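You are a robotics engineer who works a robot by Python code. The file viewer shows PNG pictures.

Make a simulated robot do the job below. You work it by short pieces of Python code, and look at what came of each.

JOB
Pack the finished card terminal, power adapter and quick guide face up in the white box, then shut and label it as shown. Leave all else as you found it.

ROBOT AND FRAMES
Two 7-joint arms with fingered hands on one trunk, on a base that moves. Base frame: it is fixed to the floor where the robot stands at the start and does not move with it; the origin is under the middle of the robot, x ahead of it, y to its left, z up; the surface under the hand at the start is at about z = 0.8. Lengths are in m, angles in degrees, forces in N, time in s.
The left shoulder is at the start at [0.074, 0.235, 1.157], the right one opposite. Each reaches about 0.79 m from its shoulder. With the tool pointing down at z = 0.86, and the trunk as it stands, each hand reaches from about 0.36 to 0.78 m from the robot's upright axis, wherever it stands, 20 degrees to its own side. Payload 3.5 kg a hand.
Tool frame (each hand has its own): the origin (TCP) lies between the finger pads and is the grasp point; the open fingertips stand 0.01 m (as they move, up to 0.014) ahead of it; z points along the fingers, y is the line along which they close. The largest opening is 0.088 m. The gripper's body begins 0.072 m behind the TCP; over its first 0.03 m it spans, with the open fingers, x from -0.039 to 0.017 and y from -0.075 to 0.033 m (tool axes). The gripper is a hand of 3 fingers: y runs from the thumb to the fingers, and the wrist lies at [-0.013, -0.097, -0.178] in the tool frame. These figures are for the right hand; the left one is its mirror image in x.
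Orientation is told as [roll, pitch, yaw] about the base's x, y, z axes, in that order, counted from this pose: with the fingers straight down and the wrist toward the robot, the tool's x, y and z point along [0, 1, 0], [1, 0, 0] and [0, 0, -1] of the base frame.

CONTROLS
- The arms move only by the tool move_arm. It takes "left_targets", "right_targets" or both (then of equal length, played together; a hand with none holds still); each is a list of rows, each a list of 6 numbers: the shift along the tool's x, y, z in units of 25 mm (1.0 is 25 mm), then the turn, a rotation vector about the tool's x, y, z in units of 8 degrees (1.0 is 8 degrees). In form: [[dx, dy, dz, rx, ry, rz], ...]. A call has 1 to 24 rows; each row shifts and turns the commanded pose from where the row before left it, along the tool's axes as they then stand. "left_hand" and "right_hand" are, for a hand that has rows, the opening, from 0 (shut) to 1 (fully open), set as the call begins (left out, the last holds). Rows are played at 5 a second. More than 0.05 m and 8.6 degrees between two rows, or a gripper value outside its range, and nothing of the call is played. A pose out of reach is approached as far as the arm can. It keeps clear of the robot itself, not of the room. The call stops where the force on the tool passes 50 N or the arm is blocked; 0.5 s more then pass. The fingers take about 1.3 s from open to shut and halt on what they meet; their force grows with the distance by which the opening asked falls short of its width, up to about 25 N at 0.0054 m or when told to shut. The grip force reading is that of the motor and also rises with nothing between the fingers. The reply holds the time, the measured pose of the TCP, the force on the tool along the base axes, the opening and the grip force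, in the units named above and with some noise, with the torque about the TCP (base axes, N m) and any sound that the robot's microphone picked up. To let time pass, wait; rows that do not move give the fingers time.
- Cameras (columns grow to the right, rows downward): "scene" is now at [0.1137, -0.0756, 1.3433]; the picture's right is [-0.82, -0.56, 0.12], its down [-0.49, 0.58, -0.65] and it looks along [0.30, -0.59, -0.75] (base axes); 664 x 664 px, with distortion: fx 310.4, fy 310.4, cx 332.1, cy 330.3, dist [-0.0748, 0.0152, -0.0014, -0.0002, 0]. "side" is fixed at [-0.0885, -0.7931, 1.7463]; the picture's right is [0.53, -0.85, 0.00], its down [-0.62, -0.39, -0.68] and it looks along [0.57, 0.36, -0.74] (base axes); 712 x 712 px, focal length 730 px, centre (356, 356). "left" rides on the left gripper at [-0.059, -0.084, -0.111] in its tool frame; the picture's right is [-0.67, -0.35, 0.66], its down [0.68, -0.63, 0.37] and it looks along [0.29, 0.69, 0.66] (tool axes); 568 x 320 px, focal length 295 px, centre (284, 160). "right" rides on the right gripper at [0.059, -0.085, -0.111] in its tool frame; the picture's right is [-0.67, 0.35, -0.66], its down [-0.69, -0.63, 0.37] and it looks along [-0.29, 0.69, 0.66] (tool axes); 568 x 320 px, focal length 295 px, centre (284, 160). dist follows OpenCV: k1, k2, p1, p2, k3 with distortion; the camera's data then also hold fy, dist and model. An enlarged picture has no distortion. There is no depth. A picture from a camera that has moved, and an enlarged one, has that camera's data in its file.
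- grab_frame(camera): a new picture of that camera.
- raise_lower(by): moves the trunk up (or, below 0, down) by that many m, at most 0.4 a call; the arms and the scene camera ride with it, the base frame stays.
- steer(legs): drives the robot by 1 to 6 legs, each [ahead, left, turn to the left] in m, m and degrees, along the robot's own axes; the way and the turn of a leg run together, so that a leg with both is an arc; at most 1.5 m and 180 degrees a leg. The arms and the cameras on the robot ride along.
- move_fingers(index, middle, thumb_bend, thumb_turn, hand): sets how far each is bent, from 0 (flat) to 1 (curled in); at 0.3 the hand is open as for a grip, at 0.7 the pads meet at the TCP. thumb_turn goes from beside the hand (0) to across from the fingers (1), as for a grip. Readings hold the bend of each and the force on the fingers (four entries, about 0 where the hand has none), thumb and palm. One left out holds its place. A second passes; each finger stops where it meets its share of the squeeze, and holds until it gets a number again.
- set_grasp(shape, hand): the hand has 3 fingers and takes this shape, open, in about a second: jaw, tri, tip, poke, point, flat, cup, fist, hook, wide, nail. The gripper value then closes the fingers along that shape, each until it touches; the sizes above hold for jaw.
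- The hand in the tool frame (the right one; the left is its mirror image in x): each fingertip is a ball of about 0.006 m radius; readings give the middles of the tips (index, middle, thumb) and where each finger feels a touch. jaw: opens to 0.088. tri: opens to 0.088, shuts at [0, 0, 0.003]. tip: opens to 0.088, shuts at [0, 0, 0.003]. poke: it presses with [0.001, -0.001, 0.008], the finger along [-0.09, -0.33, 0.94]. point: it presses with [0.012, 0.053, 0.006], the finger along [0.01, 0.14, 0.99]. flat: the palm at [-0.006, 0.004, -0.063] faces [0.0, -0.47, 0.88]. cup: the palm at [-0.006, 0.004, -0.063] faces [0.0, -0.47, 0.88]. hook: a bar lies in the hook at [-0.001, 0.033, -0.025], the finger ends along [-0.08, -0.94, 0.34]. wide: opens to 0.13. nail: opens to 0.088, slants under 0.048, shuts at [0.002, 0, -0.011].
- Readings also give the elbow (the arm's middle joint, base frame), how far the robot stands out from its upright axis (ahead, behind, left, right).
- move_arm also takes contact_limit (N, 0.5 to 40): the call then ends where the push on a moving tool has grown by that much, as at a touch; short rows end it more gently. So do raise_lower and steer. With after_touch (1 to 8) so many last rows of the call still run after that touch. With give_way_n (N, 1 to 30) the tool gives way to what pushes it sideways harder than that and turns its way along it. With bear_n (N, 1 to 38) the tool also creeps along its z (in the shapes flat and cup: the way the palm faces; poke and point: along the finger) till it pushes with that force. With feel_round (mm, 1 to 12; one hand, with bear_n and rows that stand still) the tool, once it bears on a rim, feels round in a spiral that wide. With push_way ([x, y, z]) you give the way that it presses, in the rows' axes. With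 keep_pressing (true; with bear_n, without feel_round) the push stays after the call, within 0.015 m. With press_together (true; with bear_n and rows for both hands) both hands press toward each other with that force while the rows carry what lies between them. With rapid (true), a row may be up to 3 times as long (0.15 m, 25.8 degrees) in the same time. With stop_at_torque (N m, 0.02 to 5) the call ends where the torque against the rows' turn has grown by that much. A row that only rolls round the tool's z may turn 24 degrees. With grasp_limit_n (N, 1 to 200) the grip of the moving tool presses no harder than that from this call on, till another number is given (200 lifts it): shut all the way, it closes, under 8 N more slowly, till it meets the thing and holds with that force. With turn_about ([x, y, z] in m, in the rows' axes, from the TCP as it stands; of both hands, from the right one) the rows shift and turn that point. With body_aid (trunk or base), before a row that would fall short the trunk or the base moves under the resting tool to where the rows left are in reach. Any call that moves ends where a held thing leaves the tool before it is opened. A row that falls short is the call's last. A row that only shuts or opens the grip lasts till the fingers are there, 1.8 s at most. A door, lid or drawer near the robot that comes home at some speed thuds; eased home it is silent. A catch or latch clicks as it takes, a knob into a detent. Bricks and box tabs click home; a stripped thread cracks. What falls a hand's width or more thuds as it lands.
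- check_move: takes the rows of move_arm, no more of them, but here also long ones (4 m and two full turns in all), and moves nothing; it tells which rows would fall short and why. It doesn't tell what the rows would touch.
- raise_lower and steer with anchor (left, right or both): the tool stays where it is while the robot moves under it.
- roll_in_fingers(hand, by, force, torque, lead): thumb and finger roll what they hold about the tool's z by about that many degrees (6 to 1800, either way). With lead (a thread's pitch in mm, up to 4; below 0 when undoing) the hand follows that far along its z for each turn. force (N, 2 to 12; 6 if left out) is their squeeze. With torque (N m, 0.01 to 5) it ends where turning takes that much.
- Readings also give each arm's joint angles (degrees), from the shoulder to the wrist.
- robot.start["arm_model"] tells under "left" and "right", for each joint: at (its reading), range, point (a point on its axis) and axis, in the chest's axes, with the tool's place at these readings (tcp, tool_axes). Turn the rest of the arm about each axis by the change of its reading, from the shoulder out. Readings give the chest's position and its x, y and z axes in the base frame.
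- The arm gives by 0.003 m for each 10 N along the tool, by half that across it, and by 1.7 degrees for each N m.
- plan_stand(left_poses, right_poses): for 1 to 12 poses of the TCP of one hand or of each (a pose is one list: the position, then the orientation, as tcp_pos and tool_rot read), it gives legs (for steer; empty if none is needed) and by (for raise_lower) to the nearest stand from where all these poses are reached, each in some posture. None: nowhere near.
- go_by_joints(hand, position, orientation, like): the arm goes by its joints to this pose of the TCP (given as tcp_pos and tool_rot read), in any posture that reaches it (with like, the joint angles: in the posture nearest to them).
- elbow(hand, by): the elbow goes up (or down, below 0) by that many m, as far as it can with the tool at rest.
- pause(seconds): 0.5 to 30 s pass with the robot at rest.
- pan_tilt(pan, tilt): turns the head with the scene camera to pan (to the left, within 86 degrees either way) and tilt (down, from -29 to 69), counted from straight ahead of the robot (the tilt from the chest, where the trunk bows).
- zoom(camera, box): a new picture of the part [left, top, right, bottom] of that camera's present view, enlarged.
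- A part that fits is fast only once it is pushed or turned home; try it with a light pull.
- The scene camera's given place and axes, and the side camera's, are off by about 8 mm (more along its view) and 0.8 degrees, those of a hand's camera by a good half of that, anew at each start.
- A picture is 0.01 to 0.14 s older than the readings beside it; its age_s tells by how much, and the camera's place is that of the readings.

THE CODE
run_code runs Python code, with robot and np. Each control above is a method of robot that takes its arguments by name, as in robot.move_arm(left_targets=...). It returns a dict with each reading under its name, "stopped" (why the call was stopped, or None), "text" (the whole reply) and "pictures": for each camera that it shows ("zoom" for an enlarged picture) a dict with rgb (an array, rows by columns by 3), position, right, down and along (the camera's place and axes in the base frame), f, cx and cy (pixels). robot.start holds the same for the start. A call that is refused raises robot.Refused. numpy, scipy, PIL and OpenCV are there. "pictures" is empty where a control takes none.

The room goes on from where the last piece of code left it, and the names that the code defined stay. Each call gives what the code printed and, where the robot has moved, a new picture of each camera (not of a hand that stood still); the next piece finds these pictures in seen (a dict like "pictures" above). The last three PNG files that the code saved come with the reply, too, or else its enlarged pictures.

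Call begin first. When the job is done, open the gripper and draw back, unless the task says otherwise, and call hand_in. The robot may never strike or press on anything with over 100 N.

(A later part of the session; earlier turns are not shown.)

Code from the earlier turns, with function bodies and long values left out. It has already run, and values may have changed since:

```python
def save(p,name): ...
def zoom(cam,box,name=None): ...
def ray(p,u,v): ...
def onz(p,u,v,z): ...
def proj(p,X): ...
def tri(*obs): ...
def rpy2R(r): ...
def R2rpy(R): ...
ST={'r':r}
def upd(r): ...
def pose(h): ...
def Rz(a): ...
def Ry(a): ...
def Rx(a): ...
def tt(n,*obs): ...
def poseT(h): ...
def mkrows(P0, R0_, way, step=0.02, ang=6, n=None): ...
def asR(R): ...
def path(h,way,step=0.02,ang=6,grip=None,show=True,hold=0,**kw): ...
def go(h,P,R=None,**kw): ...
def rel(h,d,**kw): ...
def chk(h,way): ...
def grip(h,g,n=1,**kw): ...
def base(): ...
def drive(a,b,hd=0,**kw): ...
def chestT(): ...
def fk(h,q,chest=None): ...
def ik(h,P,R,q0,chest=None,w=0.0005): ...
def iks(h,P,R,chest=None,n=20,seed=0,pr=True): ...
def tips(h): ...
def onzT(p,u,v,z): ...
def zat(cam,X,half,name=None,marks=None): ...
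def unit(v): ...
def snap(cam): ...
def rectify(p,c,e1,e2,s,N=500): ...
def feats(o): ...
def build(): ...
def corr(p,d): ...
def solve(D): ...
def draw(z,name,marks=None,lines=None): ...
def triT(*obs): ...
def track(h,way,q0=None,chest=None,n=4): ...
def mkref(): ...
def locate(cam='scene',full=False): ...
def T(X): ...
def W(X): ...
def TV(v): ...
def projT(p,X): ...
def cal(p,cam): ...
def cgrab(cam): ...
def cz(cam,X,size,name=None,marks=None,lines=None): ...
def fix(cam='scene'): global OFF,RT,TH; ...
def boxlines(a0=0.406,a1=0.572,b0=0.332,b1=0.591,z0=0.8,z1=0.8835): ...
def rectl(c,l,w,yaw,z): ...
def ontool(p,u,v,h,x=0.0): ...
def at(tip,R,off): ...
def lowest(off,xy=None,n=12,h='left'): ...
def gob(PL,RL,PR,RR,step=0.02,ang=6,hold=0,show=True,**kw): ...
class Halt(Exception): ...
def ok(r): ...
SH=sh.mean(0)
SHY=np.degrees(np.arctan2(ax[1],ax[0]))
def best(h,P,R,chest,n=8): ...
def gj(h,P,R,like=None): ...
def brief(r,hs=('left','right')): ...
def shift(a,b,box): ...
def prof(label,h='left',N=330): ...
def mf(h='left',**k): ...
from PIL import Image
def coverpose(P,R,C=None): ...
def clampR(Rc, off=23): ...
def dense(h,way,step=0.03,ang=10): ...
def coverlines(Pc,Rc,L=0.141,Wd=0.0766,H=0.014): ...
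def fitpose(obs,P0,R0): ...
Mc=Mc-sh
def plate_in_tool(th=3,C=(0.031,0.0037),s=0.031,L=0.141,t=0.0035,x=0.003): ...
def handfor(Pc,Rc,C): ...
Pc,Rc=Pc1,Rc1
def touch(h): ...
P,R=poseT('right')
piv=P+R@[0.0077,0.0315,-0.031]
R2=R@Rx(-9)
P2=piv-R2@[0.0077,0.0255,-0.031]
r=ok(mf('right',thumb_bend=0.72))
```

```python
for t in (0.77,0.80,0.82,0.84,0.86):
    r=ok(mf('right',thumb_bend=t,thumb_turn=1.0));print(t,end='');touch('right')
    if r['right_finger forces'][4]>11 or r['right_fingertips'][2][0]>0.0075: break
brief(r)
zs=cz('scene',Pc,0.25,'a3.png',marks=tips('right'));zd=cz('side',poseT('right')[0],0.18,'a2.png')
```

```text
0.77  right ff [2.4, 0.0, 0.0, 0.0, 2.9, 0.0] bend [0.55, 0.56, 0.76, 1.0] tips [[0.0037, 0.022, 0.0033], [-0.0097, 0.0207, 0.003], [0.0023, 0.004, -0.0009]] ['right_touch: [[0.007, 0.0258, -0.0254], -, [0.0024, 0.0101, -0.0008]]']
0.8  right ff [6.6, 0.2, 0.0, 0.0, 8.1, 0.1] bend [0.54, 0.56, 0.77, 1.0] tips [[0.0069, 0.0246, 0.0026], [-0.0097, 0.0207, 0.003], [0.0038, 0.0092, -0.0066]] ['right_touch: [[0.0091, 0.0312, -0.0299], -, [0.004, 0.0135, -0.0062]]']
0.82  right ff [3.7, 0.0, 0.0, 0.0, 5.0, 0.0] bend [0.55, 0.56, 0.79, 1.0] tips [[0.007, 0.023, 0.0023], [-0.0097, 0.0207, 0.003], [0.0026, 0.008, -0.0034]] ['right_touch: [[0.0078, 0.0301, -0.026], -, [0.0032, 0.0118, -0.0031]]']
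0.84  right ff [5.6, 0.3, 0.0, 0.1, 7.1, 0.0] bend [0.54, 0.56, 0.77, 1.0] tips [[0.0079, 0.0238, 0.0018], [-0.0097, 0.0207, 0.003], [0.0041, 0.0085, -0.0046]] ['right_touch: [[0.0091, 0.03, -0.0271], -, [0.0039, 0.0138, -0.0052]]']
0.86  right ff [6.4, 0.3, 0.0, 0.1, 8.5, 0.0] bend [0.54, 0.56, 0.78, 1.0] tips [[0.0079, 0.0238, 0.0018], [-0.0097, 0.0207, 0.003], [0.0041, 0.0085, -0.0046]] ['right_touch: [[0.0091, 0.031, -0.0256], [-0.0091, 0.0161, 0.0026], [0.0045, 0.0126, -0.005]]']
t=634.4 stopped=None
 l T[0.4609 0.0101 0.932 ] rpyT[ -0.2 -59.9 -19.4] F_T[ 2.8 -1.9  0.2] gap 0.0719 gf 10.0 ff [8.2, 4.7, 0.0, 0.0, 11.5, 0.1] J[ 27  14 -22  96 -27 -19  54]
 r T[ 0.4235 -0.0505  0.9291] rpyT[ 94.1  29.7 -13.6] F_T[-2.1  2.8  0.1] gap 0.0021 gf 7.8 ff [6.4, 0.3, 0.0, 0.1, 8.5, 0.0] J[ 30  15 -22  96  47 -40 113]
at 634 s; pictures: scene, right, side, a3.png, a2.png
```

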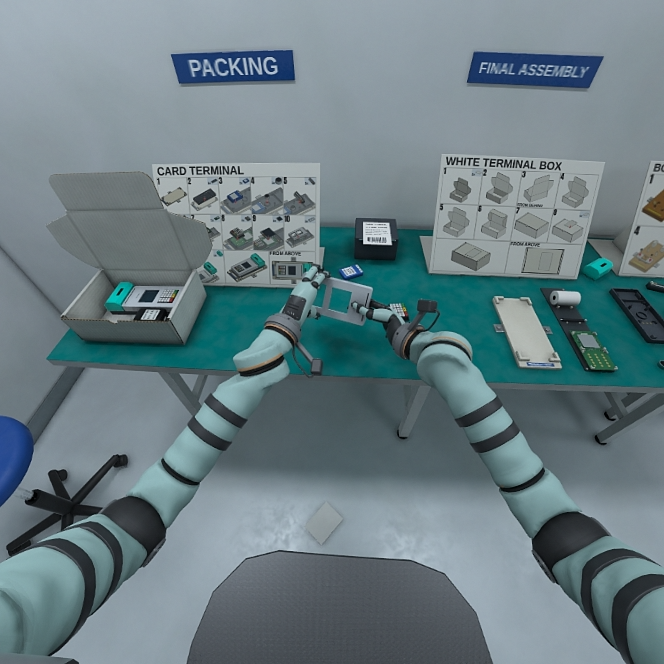

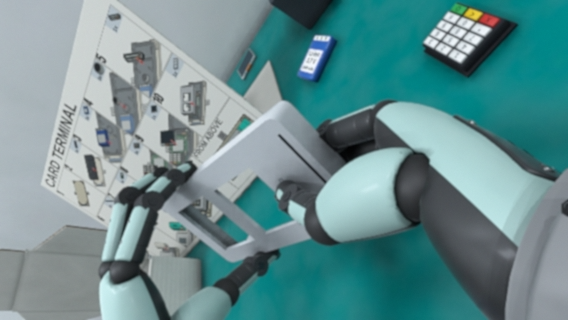

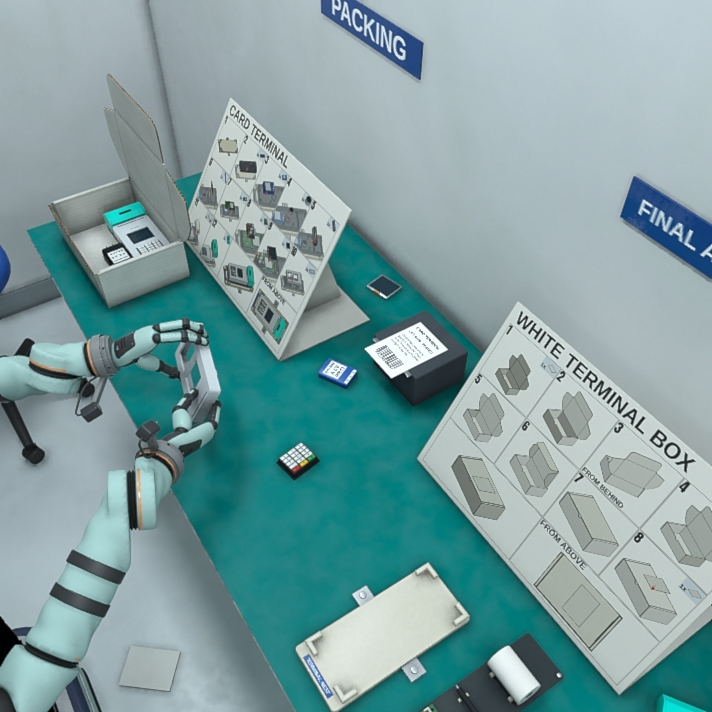

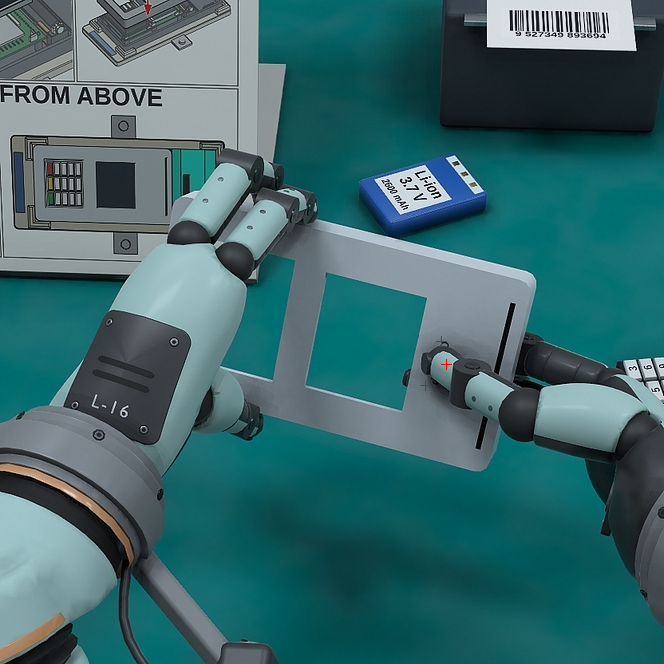

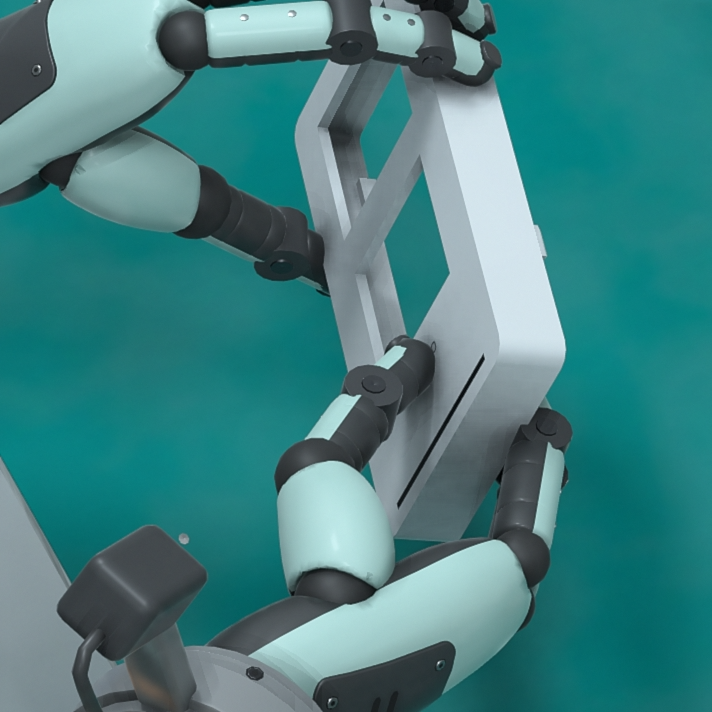

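```python
P,R=poseT('right')
r=ok(go('right',P+R@[0,-0.003,0],R,step=0.001,hold=2));touch('right');brief(r,('left',))
for t in (0.89,0.92,0.95):
    r=ok(mf('right',thumb_bend=t));print(t,end='');touch('right')
    if r['right_finger forces'][4]>13 or r['right_fingertips'][2][0]>0.0075: break
brief(r)
zd=cz('side',poseT('right')[0],0.18,'a2.png')
```

```text
t=635.5 stopped=None
 r T[ 0.4203 -0.051   0.9309] rpyT[ 94.2  29.5 -13.6] F_T[-0.6  1.  -0.1] gap 0.0020 gf 7.3 ff [6.1, 0.6, 0.0, 0.0, 7.7, 0.0] J[ 30  14 -22  96  46 -40 114]
  right ff [6.1, 0.6, 0.0, 0.0, 7.7, 0.0] bend [0.54, 0.56, 0.79, 1.0] tips [[0.0079, 0.0238, 0.0018], [-0.0088, 0.0219, 0.0029], [0.0041, 0.0085, -0.0046]] ['right_touch: [[0.0089, 0.0315, -0.03], [-0.0088, 0.0167, 0.0037], [0.004, 0.0135, -0.0054]]']
t=635.5 stopped=None
 l T[0.4607 0.0102 0.932 ] rpyT[ -0.2 -59.9 -19.4] F_T[ 1.7 -1.3 -0.3] gap 0.0719 gf 10.1 ff [8.2, 4.7, 0.1, 0.0, 11.8, 0.1] J[ 27  14 -22  96 -27 -19  54]
0.89  right ff [7.5, 1.6, 0.0, 0.0, 10.3, 0.0] bend [0.53, 0.56, 0.79, 1.0] tips [[0.0059, 0.0247, 0.0018], [-0.0088, 0.0216, 0.0035], [0.0036, 0.0093, -0.0056]] ['right_touch: [[0.009, 0.0321, -0.0302], [-0.0087, 0.0162, 0.0027], [0.0035, 0.014, -0.0042]]']
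0.92  right ff [8.9, 2.3, 0.1, 0.1, 12.0, 0.1] bend [0.53, 0.56, 0.78, 1.0] tips [[0.0066, 0.0267, 0.0021], [-0.009, 0.0209, 0.0028], [0.004, 0.0097, -0.0059]] ['right_touch: [[0.009, 0.0308, -0.0312], [-0.0096, 0.017, 0.0023], [0.0048, 0.0135, -0.0056]]']
0.95  right ff [7.1, 1.7, 0.1, 0.1, 9.6, 0.0] bend [0.53, 0.56, 0.78, 1.0] tips [[0.0066, 0.0267, 0.0021], [-0.0096, 0.0226, 0.0023], [0.004, 0.0097, -0.0059]] ['right_touch: [[0.0093, 0.0311, -0.0301], [-0.0086, 0.0176, 0.0036], [0.004, 0.0141, -0.0058]]']
t=640.7 stopped=None
 l T[0.4607 0.0101 0.9319] rpyT[ -0.2 -59.9 -19.4] F_T[ 0.8 -1.9  0.2] gap 0.0719 gf 9.6 ff [8.0, 4.2, 0.0, 0.0, 11.6, 0.0] J[ 27  14 -22  96 -27 -19  54]
 r T[ 0.4203 -0.0508  0.9309] rpyT[ 94.2  29.6 -13.7] F_T[-1.   1.4  0.4] gap 0.0026 gf 9.3 ff [7.1, 1.7, 0.1, 0.1, 9.6, 0.0] J[ 30  14 -22  96  46 -40 114]
at 641 s; pictures: scene, side, a2.png
```

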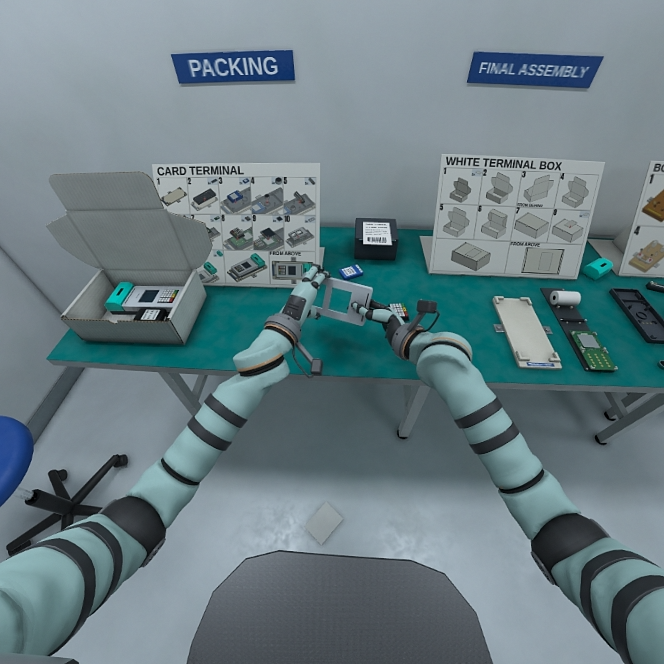

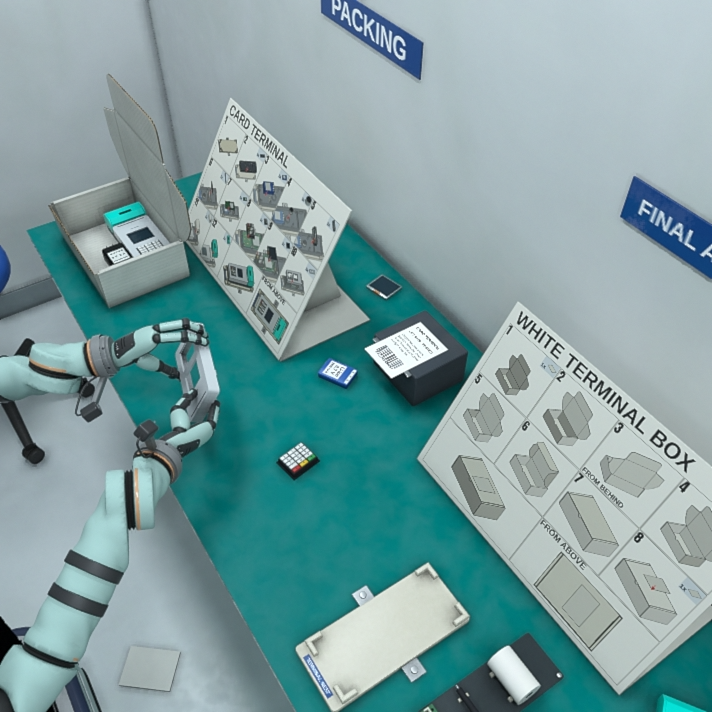

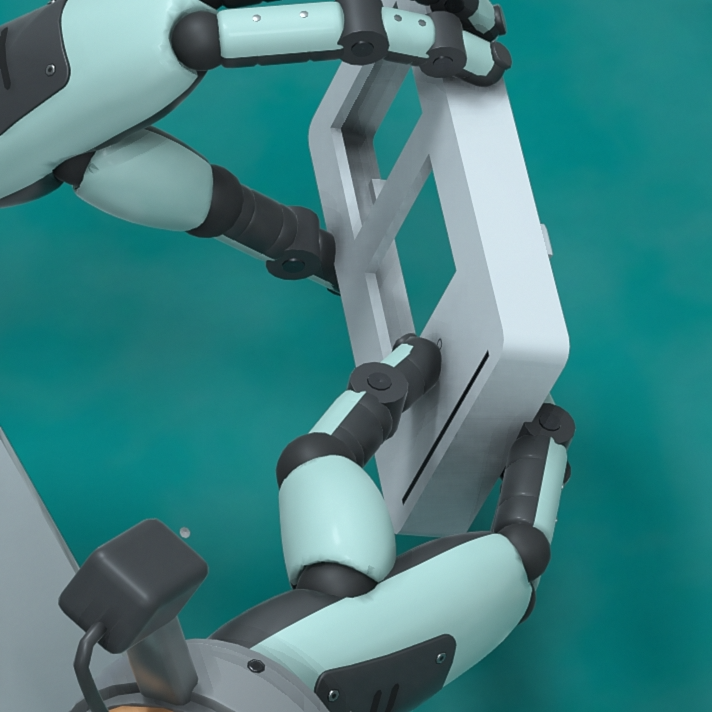

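```python
P,R=poseT('right');piv=P+R@[0.004,0.014,-0.0058];R2=R@Rx(3)
r=ok(go('right',piv-R2@[0.004,0.014,-0.0058],R2,ang=1,hold=1,grasp_limit_n=200));touch('right')
r=ok(mf('right',middle=0.535));touch('right')
r=ok(mf('right',thumb_bend=0.93));touch('right')
r=grip('left',0.66,n=6);touch('right');touch('left')
zd=cz('side',poseT('right')[0],0.18,'a2.png');zs=cz('scene',Pc,0.25,'a3.png',marks=tips('right'))
```

```text
t=642.0 stopped=None
 r T[ 0.4205 -0.0513  0.9297] rpyT[ 96.1  29.1 -10.1] F_T[-0.4  1.   0.6] gap 0.0014 gf 7.7 ff [6.1, 1.2, 0.0, 0.0, 7.8, 0.0] J[ 31  18 -25  94  53 -35 109]
  right ff [6.1, 1.2, 0.0, 0.0, 7.8, 0.0] bend [0.54, 0.55, 0.79, 1.0] tips [[0.0071, 0.0238, 0.0017], [-0.0101, 0.0235, 0.0023], [0.004, 0.0097, -0.0059]] ['right_touch: [[0.0089, 0.0304, -0.031], [-0.0105, 0.0187, 0.0025], [0.0047, 0.0131, -0.0062]]']
  right ff [6.9, 0.1, 0.0, 0.0, 8.1, 0.0] bend [0.54, 0.53, 0.8, 1.0] tips [[0.0071, 0.0242, 0.002], [-0.01, 0.0253, 0.0033], [0.0037, 0.0112, -0.0055]] ['right_touch: [[0.009, 0.0316, -0.0306], -, [0.0045, 0.015, -0.0057]]']
  right ff [9.4, 0.1, 0.0, 0.0, 10.8, 0.0] bend [0.52, 0.53, 0.79, 1.0] tips [[0.0076, 0.0259, 0.003], [-0.01, 0.0253, 0.0033], [0.0054, 0.0113, -0.0068]] ['right_touch: [[0.0087, 0.0312, -0.0309], -, [0.0045, 0.0144, -0.0074]]']
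t=648.4 stopped=None
 l T[0.4601 0.0096 0.9322] rpyT[  0.1 -59.8 -19.8] F_T[-1.1  0.8 -1.1] gap 0.0859 gf 0.1 ff [0.1, 0.1, 0.0, 0.0, 1.2, 0.1] J[ 27  14 -23  96 -26 -19  54]
  right ff [7.3, 4.5, 0.1, 0.1, 10.6, 0.0] bend [0.52, 0.53, 0.81, 1.0] tips [[0.0076, 0.0259, 0.003], [-0.01, 0.0253, 0.0033], [0.0045, 0.013, -0.0077]] ['right_touch: [[0.0091, 0.0295, -0.0339], [-0.011, 0.0216, 0.0049], [0.004, 0.0169, -0.0078]]']
  left ff [0.1, 0.1, 0.0, 0.0, 1.2, 0.1] bend [0.32, 0.31, 0.29, 0.97] tips [[-0.0048, 0.0462, 0.0031], [0.0099, 0.0491, 0.0037], [0.0004, -0.0501, 0.0016]] ['left_touch: [-, -, [0.0003, -0.0467, 0.006]]']
at 648 s; pictures: scene, right, left, side, a2.png, a3.png
```

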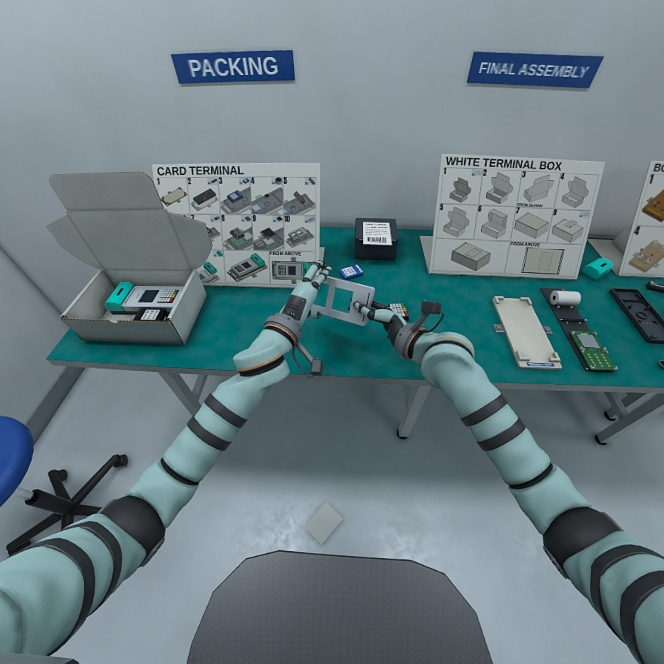

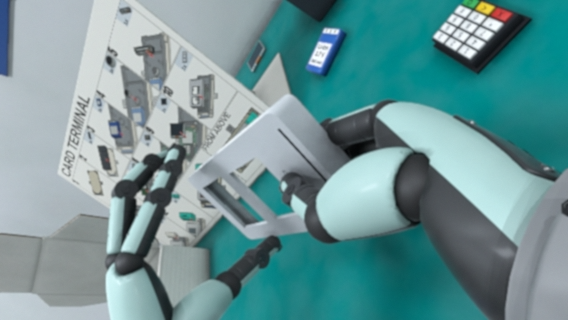

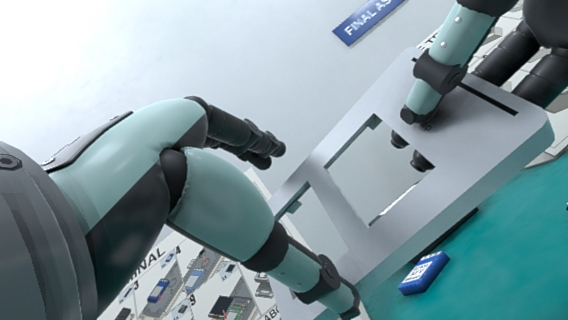

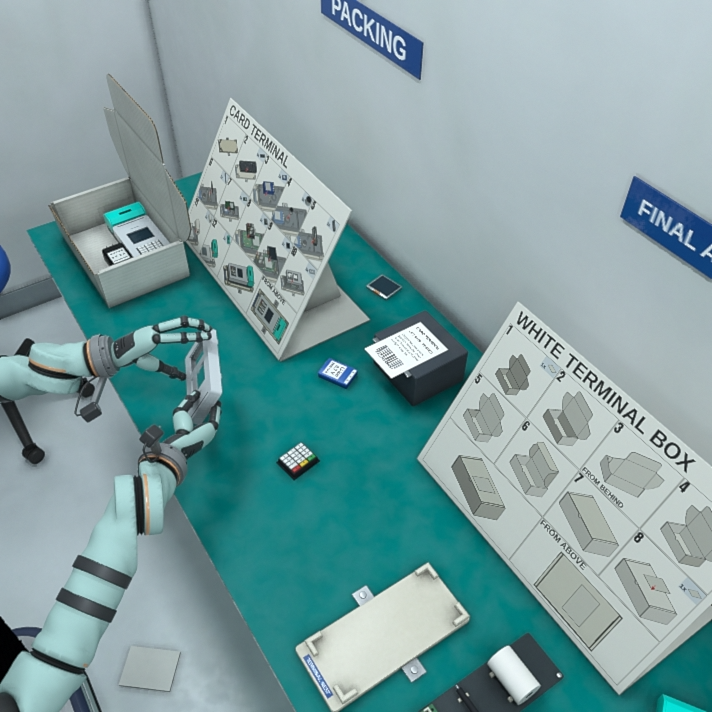

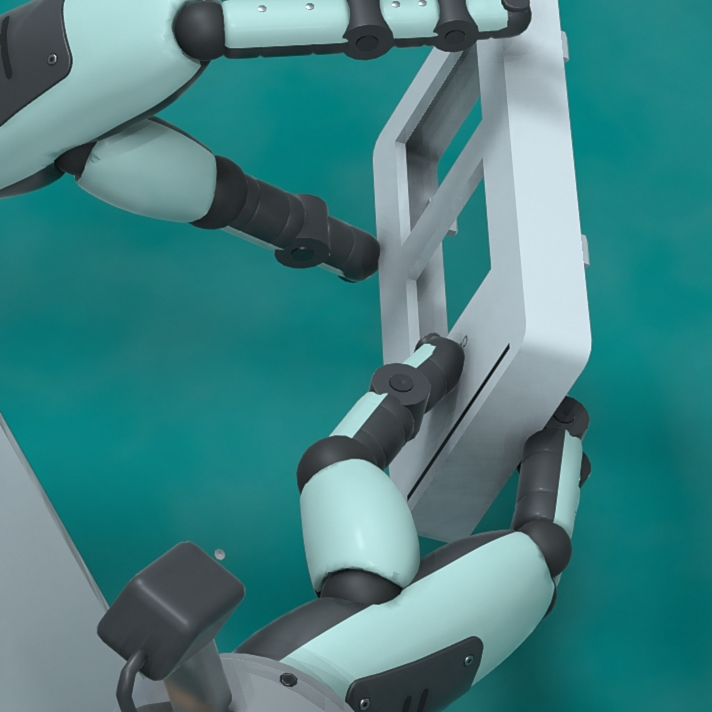

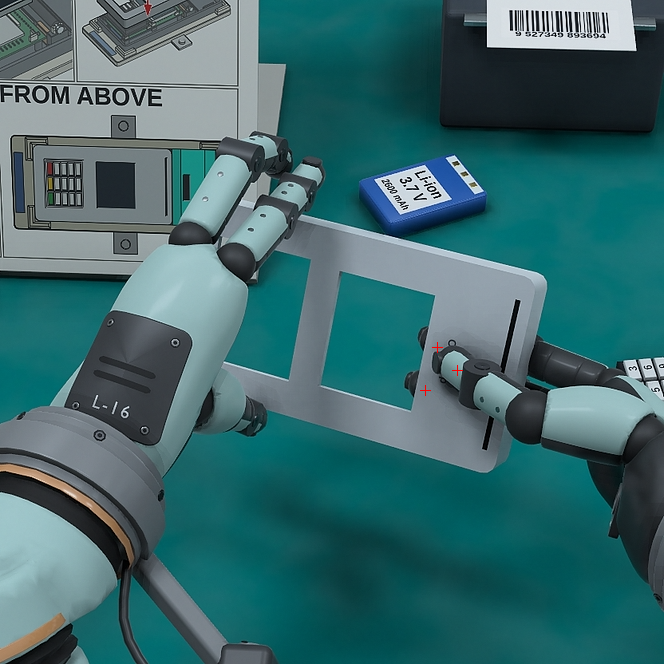

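```python
r=grip('left',0.9,n=6);touch('right')
P,R=poseT('left');r=ok(go('left',P-R[:,2]*0.05+[0,0.03,0],R,step=0.01));touch('right')
p1=cgrab('right')
r=upd(robot.pause(seconds=10));touch('right')
p2=cgrab('right')
Image.fromarray(np.vstack([p1['rgb'],p2['rgb']])).save('a1.png')
zd=cz('side',Pc,0.25,'a2.png');zs=cz('scene',Pc,0.25,'a3.png')
```

```text
t=650.2 stopped=None
 l T[0.4596 0.0078 0.9328] rpyT[ -0.  -59.8 -19.6] F_T[ 0.4 -0.3 -0.3] gap 0.1168 gf 0.0 ff [0.0, 0.0, 0.1, 0.1, 0.0, 0.0] J[ 27  14 -22  96 -27 -19  54]
  right ff [8.0, 3.4, 0.1, 0.0, 11.2, 0.1] bend [0.52, 0.54, 0.81, 1.0] tips [[0.0076, 0.0259, 0.003], [-0.0104, 0.0242, 0.0029], [0.0045, 0.013, -0.0077]] ['right_touch: [[0.0108, 0.0304, -0.0335], [-0.0105, 0.0219, 0.0033], [0.0048, 0.017, -0.0082]]']
t=652.0 stopped=None
 l T[0.4194 0.0532 0.9573] rpyT[ -0.  -59.8 -19.5] F_T[ 0.5  0.5 -0.1] gap 0.1168 gf 0.1 ff [0.0, 0.0, 0.0, 0.1, 0.0, 0.1] J[ 22  24 -23 111 -17 -26  55]
  right ff [8.1, 3.5, 0.0, 0.0, 11.0, 0.0] bend [0.52, 0.54, 0.81, 1.0] tips [[0.0076, 0.0259, 0.003], [-0.0104, 0.0242, 0.0029], [0.0045, 0.013, -0.0077]] ['right_touch: [[0.01, 0.0307, -0.0342], [-0.0099, 0.0206, 0.0023], [0.0042, 0.017, -0.008]]']
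  right ff [8.0, 3.5, 0.0, 0.1, 11.1, 0.0] bend [0.52, 0.54, 0.81, 1.0] tips [[0.0076, 0.0259, 0.003], [-0.0104, 0.0242, 0.0029], [0.0045, 0.013, -0.0077]] ['right_touch: [[0.0092, 0.03, -0.0346], [-0.0107, 0.0211, 0.0025], [0.0037, 0.0172, -0.0079]]']
at 662 s; pictures: scene, left, side, a1.png, a2.png, a3.png
```

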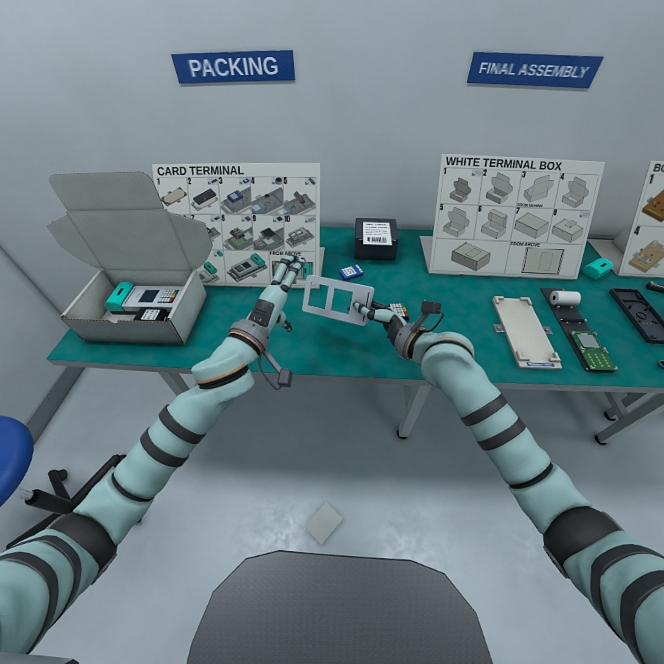

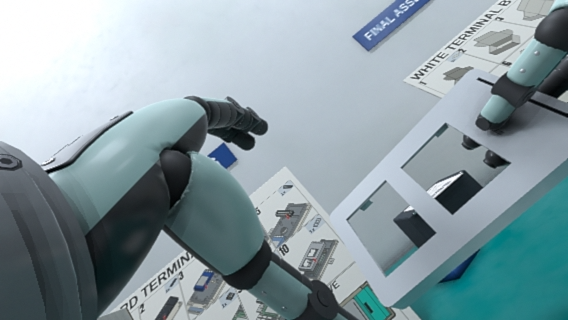

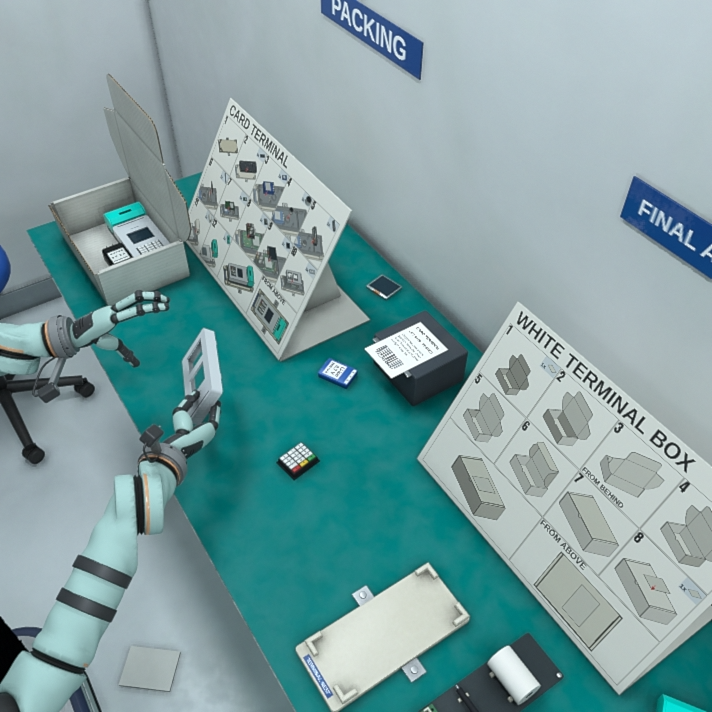

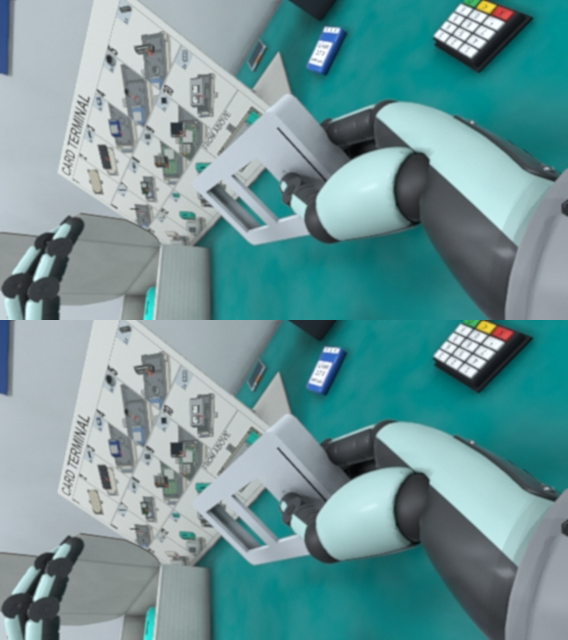

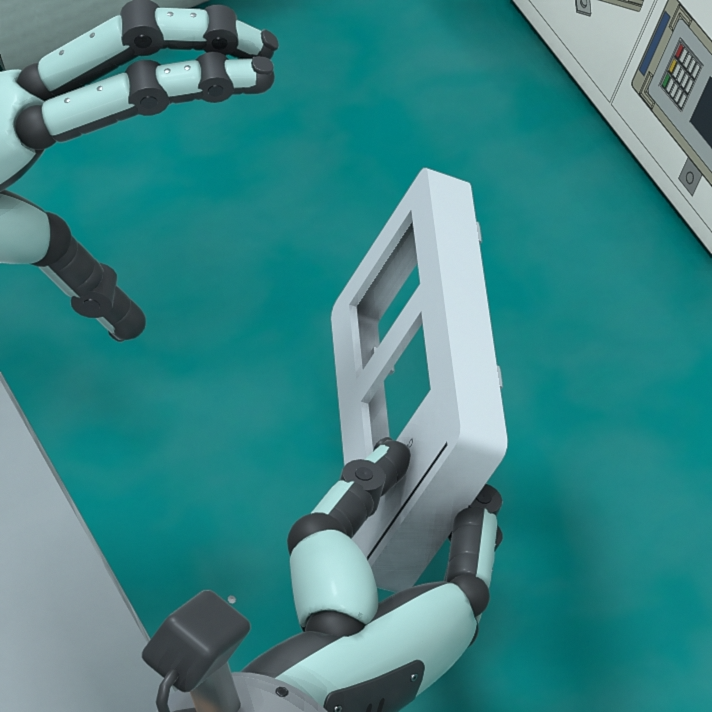

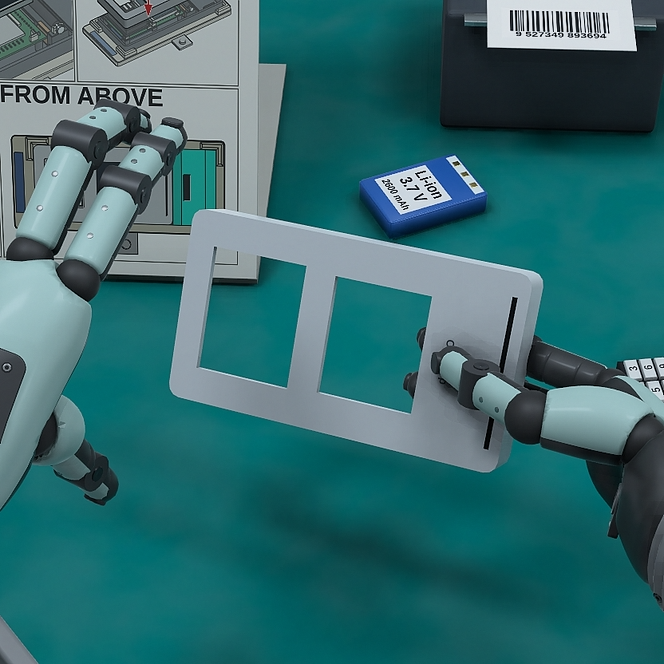

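```python
pl=cgrab('left');pr_=cgrab('right')
os_=np.array([7,3]);od=np.array([-7,8])
obs=[(zs,Mc[i],np.array(u)+os_) for i,u in enumerate([(318,392),(335,277),(432,296),(411,413),(486,450),(515,297)])]
obs+=[(zd,Mc[i],np.array(u)+od) for i,u in [(0,(361,402)),(1,(421,312)),(2,(431,390)),(5,(446,444))]]
obs+=[(zd,np.array([0.0705,0.0383,0]),np.array([329,311])+od),(zd,np.array([0.0705,-0.0383,0]),np.array([425,163])+od)]
obs+=[(pl,Mc[i],u) for i,u in [(1,(401,166)),(2,(445,122)),(3,(512,162)),(0,(452,213))]]
Pc1,Rc1=fitpose(obs,Pc,Rc)
P,R=poseT('right');CinR=(R.T@(Pc1-P),R.T@Rc1);print(CinR)
print('rim tip in tool',CinR[0]+CinR[1]@[0.0705,0,-0.016],'theta',np.degrees(np.arctan2(CinR[1][1,0],CinR[1][2,0])))
draw(pr_,'a1.png',lines=coverlines(Pc1,Rc1))
def plateR(h,lean,yaw=0,C=None):
    # plate hanging down, hollow toward the other hand; lean>0: tip leans outward
    s=1 if h=='right' else -1
    d=np.array([0,-s*np.sin(np.radians(lean)),-np.cos(np.radians(lean))]);n=np.array([0,s*np.cos(np.radians(lean)),-s*0-np.sin(np.radians(lean))])
    n=np.array([0,s*np.cos(np.radians(lean)),0])+np.array([0,0,-np.sin(np.radians(lean))])
    Rp=Rz(yaw)@np.c_[d,np.cross(-n,d),-n];print(np.round(Rp.T@Rp,3).diagonal(),d@n)
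    return Rp@C[1].T
Rw=plateR('right',0,0,CinR);print(R2rpy(Rw))
way=[([0.42,-0.12,0.98],rpy2R([50,25,35])),([0.42,-0.28,0.97],Rw)]
chk('right',way);track('right',dense('right',way))
```

```text
res mm [-0.9  0.2 -1.8 -0.1 -1.3  0.1 -0.8  0.5  0.7 -0.5  0.3  0.4 -0.  -1.  -0.1 -2.  -0.  -1.6  0.6 -0.6  0.5 -1.6  1.  -1.6  0.7  1.   1.9 -0.6  2.1
 -1.7  2.8 -0.8]
(array([-0.0002,  0.0251,  0.0369]), array([[-0.1001, -0.9894,  0.1051],
       [ 0.1774, -0.1217, -0.9766],
       [ 0.979 , -0.0791,  0.1877]]))
rim tip in tool [-0.009   0.0533  0.1029] theta 10.271164778764845
[1. 1. 1.] 0.0
[ 5.836  10.2191 97.1014]
8 rows: every row is in reach
right fingertips at the last pose, as now bent (base frame): [[0.263, -0.405, 0.964], [0.278, -0.413, 0.963], [0.262, -0.417, 0.977]]
[ 0.42  -0.059  0.936] [ 37  25 -28  91  71 -37  96] err 0.000 margin 48 elbow [ 0.0776 -0.3876  0.9215]
[ 0.42  -0.068  0.942] [ 42  29 -29  88  87 -44  84] err 0.000 margin 52 elbow [ 0.0973 -0.4018  0.9441]
[ 0.42  -0.077  0.948] [ 46  32 -30  84 100 -52  75] err 0.000 margin 55 elbow [ 0.1164 -0.4086  0.9669]
[ 0.42  -0.085  0.955] [ 52  34 -32  78 110 -61  67] err 0.000 margin 54 elbow [ 0.1357 -0.4108  0.992 ]
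[ 0.42  -0.094  0.961] [ 58  35 -34  72 118 -70  62] err 0.000 margin 46 elbow [ 0.1541 -0.4071  1.0173]
[ 0.42  -0.103  0.967] [ 64  36 -38  66 126 -79  56] err 0.000 margin 38 elbow [ 0.1717 -0.3996  1.0454]
[ 0.42  -0.111  0.974] [ 70  35 -42  59 132 -88  52] err 0.000 margin 32 elbow [ 0.1869 -0.3856  1.0711]
[ 0.42 -0.12  0.98] [ 76  34 -45  51 136 -98  47] err 0.000 margin 28 elbow [ 0.1997 -0.3665  1.0957]
[ 0.42  -0.138  0.979] [  77   33  -44   47  138 -103   38] err 0.000 margin 26 elbow [ 0.2018 -0.3628  1.1004]
[ 0.42  -0.156  0.978] [  78   33  -43   44  138 -108   30] err 0.000 margin 26 elbow [ 0.2034 -0.3604  1.1051]
[ 0.42  -0.173  0.977] [  79   33  -42   43  139 -112   22] err 0.000 margin 25 elbow [ 0.2042 -0.36    1.109 ]
[ 0.42  -0.191  0.976] [  79   33  -41   42  139 -116   14] err 0.000 margin 25 elbow [ 0.2042 -0.3622  1.1117]
[ 0.42  -0.209  0.974] [  79   34  -40   43  138 -119    6] err 0.000 margin 26 elbow [ 0.203  -0.3674  1.1127]
[ 0.42  -0.227  0.973] [  78   36  -39   45  137 -122   -1] err 0.000 margin 27 elbow [ 0.2006 -0.3753  1.1121]
[ 0.42  -0.244  0.972] [  77   37  -38   48  137 -124   -9] err 0.000 margin 27 elbow [ 0.197  -0.3853  1.1098]
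[ 0.42  -0.262  0.971] [  75   39  -36   51  136 -126  -16] err 0.000 margin 28 elbow [ 0.1922 -0.3967  1.1061]
[ 0.42 -0.28  0.97] [  73   41  -34   55  134 -128  -23] err 0.000 margin 30 elbow [ 0.186  -0.4091  1.1011]
at 662 s; pictures: scene, side, a1.png
```

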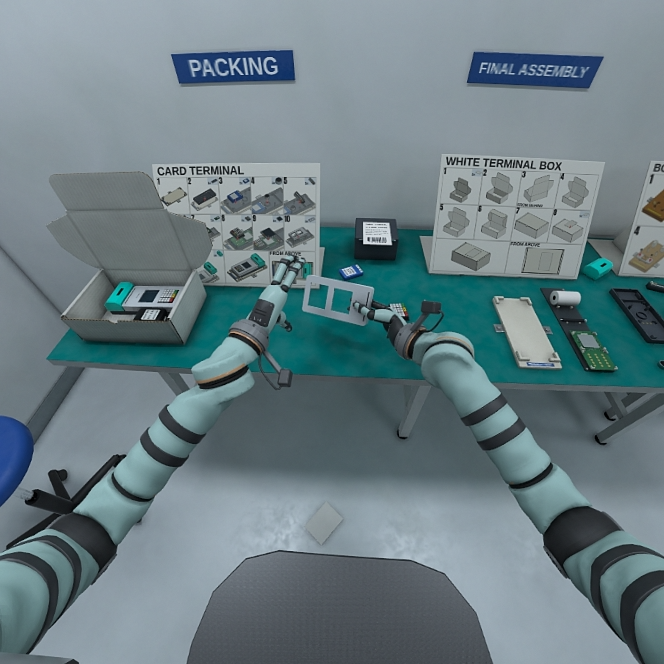

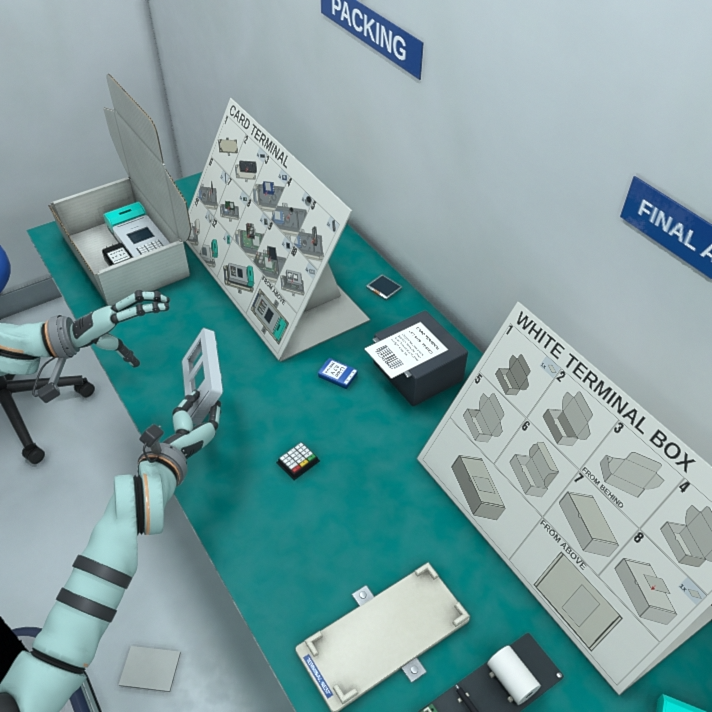

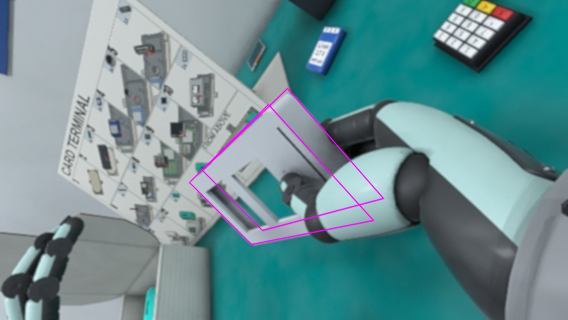

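```python
r=ok(path('right',way,step=0.015,ang=5));touch('right')
Pc,Rc=coverpose(*poseT('right'),CinR)
pr_=cgrab('right');draw(pr_,'a1.png',lines=coverlines(Pc,Rc))
zd=cz('side',Pc,0.25,'a2.png',lines=coverlines(Pc,Rc))
```

```text
t=669.5 stopped=None
 r T[ 0.4185 -0.2783  0.9717] rpyT[ 6.  10.3 97. ] F_T[ 0.   0.4 -0.7] gap 0.0023 gf 11.6 ff [8.0, 3.5, 0.1, 0.0, 11.4, 0.0] J[  72   40  -29   58  134 -132  -18]
  right ff [8.0, 3.5, 0.1, 0.0, 11.4, 0.0] bend [0.51, 0.54, 0.81, 1.0] tips [[0.0061, 0.0272, 0.0033], [-0.0104, 0.0242, 0.0029], [0.0045, 0.013, -0.0077]] ['right_touch: [[0.0095, 0.0295, -0.0337], [-0.0104, 0.0208, 0.0024], [0.0045, 0.0175, -0.0087]]']
at 670 s; pictures: scene, right, side, a1.png, a2.png
```

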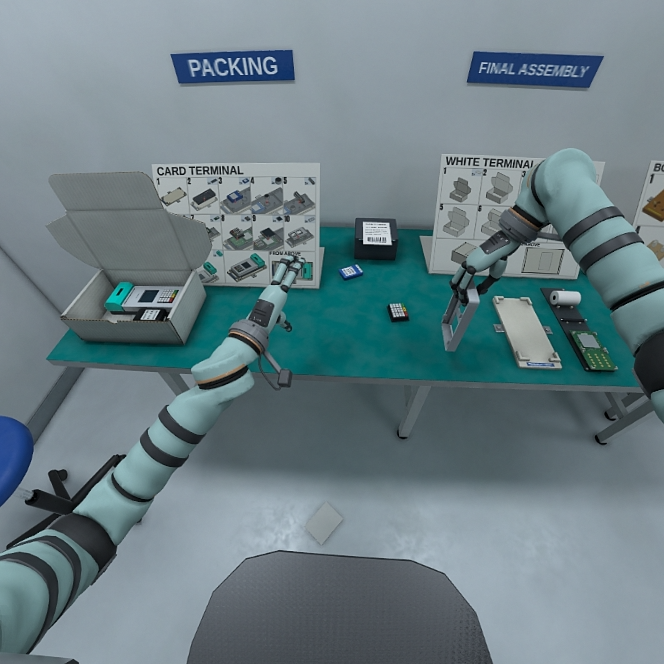

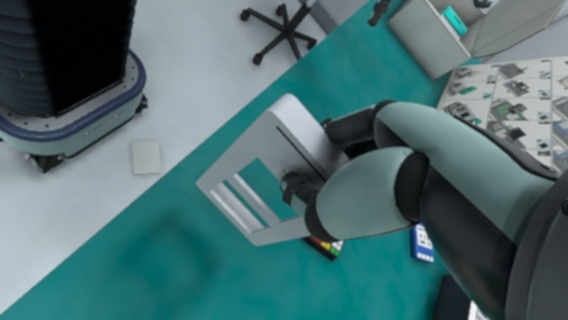

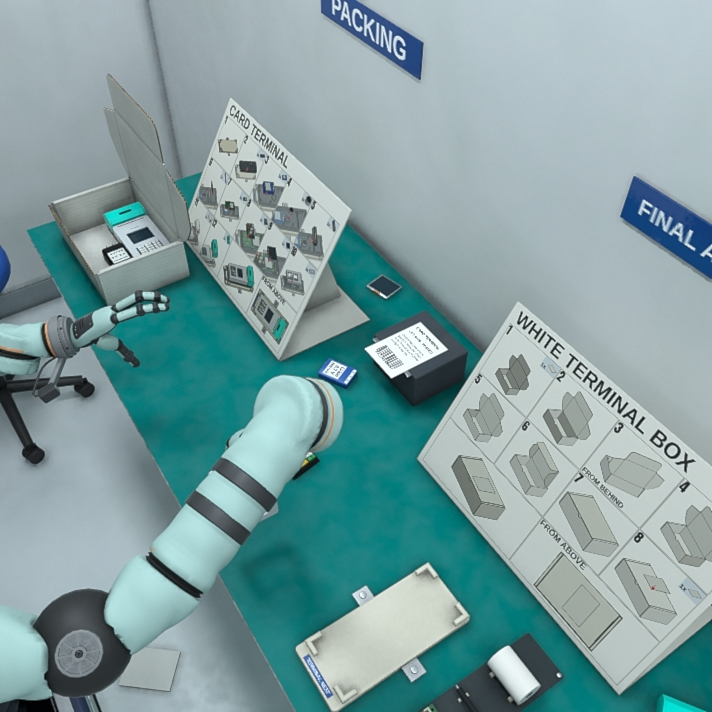

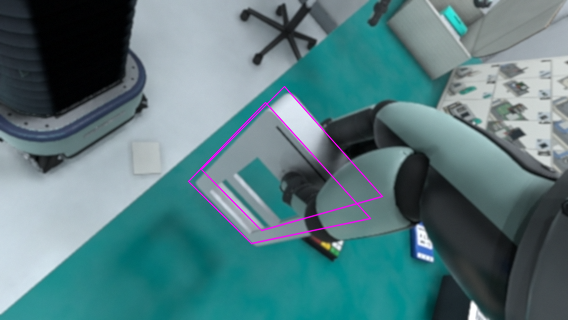

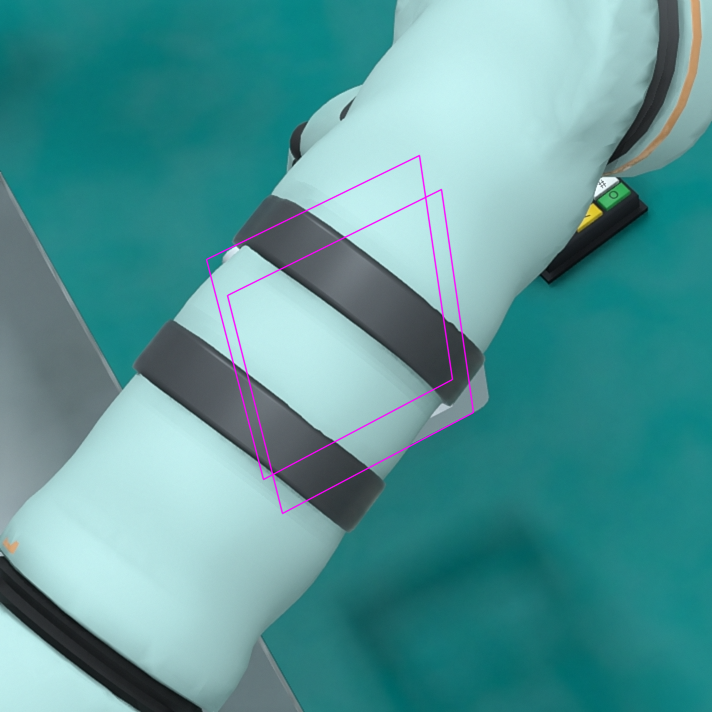

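```python
r=ok(go('right',[0.40,-0.28,1.02],None,step=0.015))
wayL=[([0.38,0.10,1.0],rpy2R([0,-30,-20])),([0.33,0.14,1.0],rpy2R([0,0,-45]))]
chk('left',wayL);r=ok(path('left',wayL));touch('right')
upd(robot.pan_tilt(pan=0,tilt=40))
r=ok(drive(-0.157,-0.88));fix();print(base());touch('right')
z=cz('scene',[0.55,-0.79,0.81],0.35,'a1.png',lines=[rectl(np.array(SH),0.184,0.077,SHY,0.814)])
```

```text
t=670.8 stopped=None
 r T[ 0.401  -0.2792  1.0205] rpyT[ 6.  10.5 97.3] F_T[-0.2  0.5 -0.2] gap 0.0023 gf 11.4 ff [8.0, 3.5, 0.0, 0.0, 11.5, 0.0] J[  74   46  -32   66  144 -135  -10]
4 rows: every row is in reach
left fingertips at the last pose, as now bent (base frame): [[0.375, -0.075, 1.006], [0.388, -0.07, 1.005], [0.336, 0.049, 1.006]]
t=673.5 stopped=None
 l T[0.3282 0.141  0.9987] rpyT[  0.1   0.1 -45.2] F_T[-0.3  0.6 -0.1] gap 0.1168 gf 0.0 ff [0.0, 0.0, 0.0, 0.0, 0.0, 0.0] J[ 54  68 -32 117 103 -82  33]
  right ff [8.0, 3.5, 0.0, 0.0, 11.6, 0.1] bend [0.51, 0.54, 0.81, 1.0] tips [[0.0061, 0.0272, 0.0033], [-0.0104, 0.0242, 0.0029], [0.0045, 0.013, -0.0077]] ['right_touch: [[0.0098, 0.0304, -0.0333], [-0.0097, 0.0216, 0.0031], [0.0042, 0.0169, -0.0085]]']
base (array([-0.161 , -0.8743]), np.float64(-0.7061645397782357)) [0.646, 0.258, 0.556, 0.449]
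t=679.1 stopped=None
 l T[ 0.3242 -0.6827  0.9978] rpyT[  0.1   0.1 -45.9] F_T[-0.5  0.4  0.6] gap 0.1168 gf 0.0 ff [0.1, 0.0, 0.0, 0.0, 0.0, 0.0] J[ 54  68 -32 117 102 -82  33]
 r T[ 0.3917 -1.1043  1.0192] rpyT[ 6.1 10.4 96.5] F_T[ 0.2 -0.  -0.7] gap 0.0023 gf 11.3 ff [8.0, 3.5, 0.1, 0.0, 11.5, 0.1] J[  74   46  -33   66  144 -135  -10]
world->odo shift [-0.0008  0.0046  0.0003] turn 0.06 n [411] rms 0.17
(array([-0.1603, -0.8789]), np.float64(-0.7632975376380884))
  right ff [8.0, 3.5, 0.1, 0.0, 11.5, 0.1] bend [0.51, 0.54, 0.81, 1.0] tips [[0.0061, 0.0272, 0.0033], [-0.0104, 0.0242, 0.0029], [0.0045, 0.013, -0.0077]] ['right_touch: [[0.01, 0.0301, -0.0328], [-0.0103, 0.0206, 0.0037], [0.0037, 0.0161, -0.0083]]']
at 679 s; pictures: scene, right, left, side, a1.png
```

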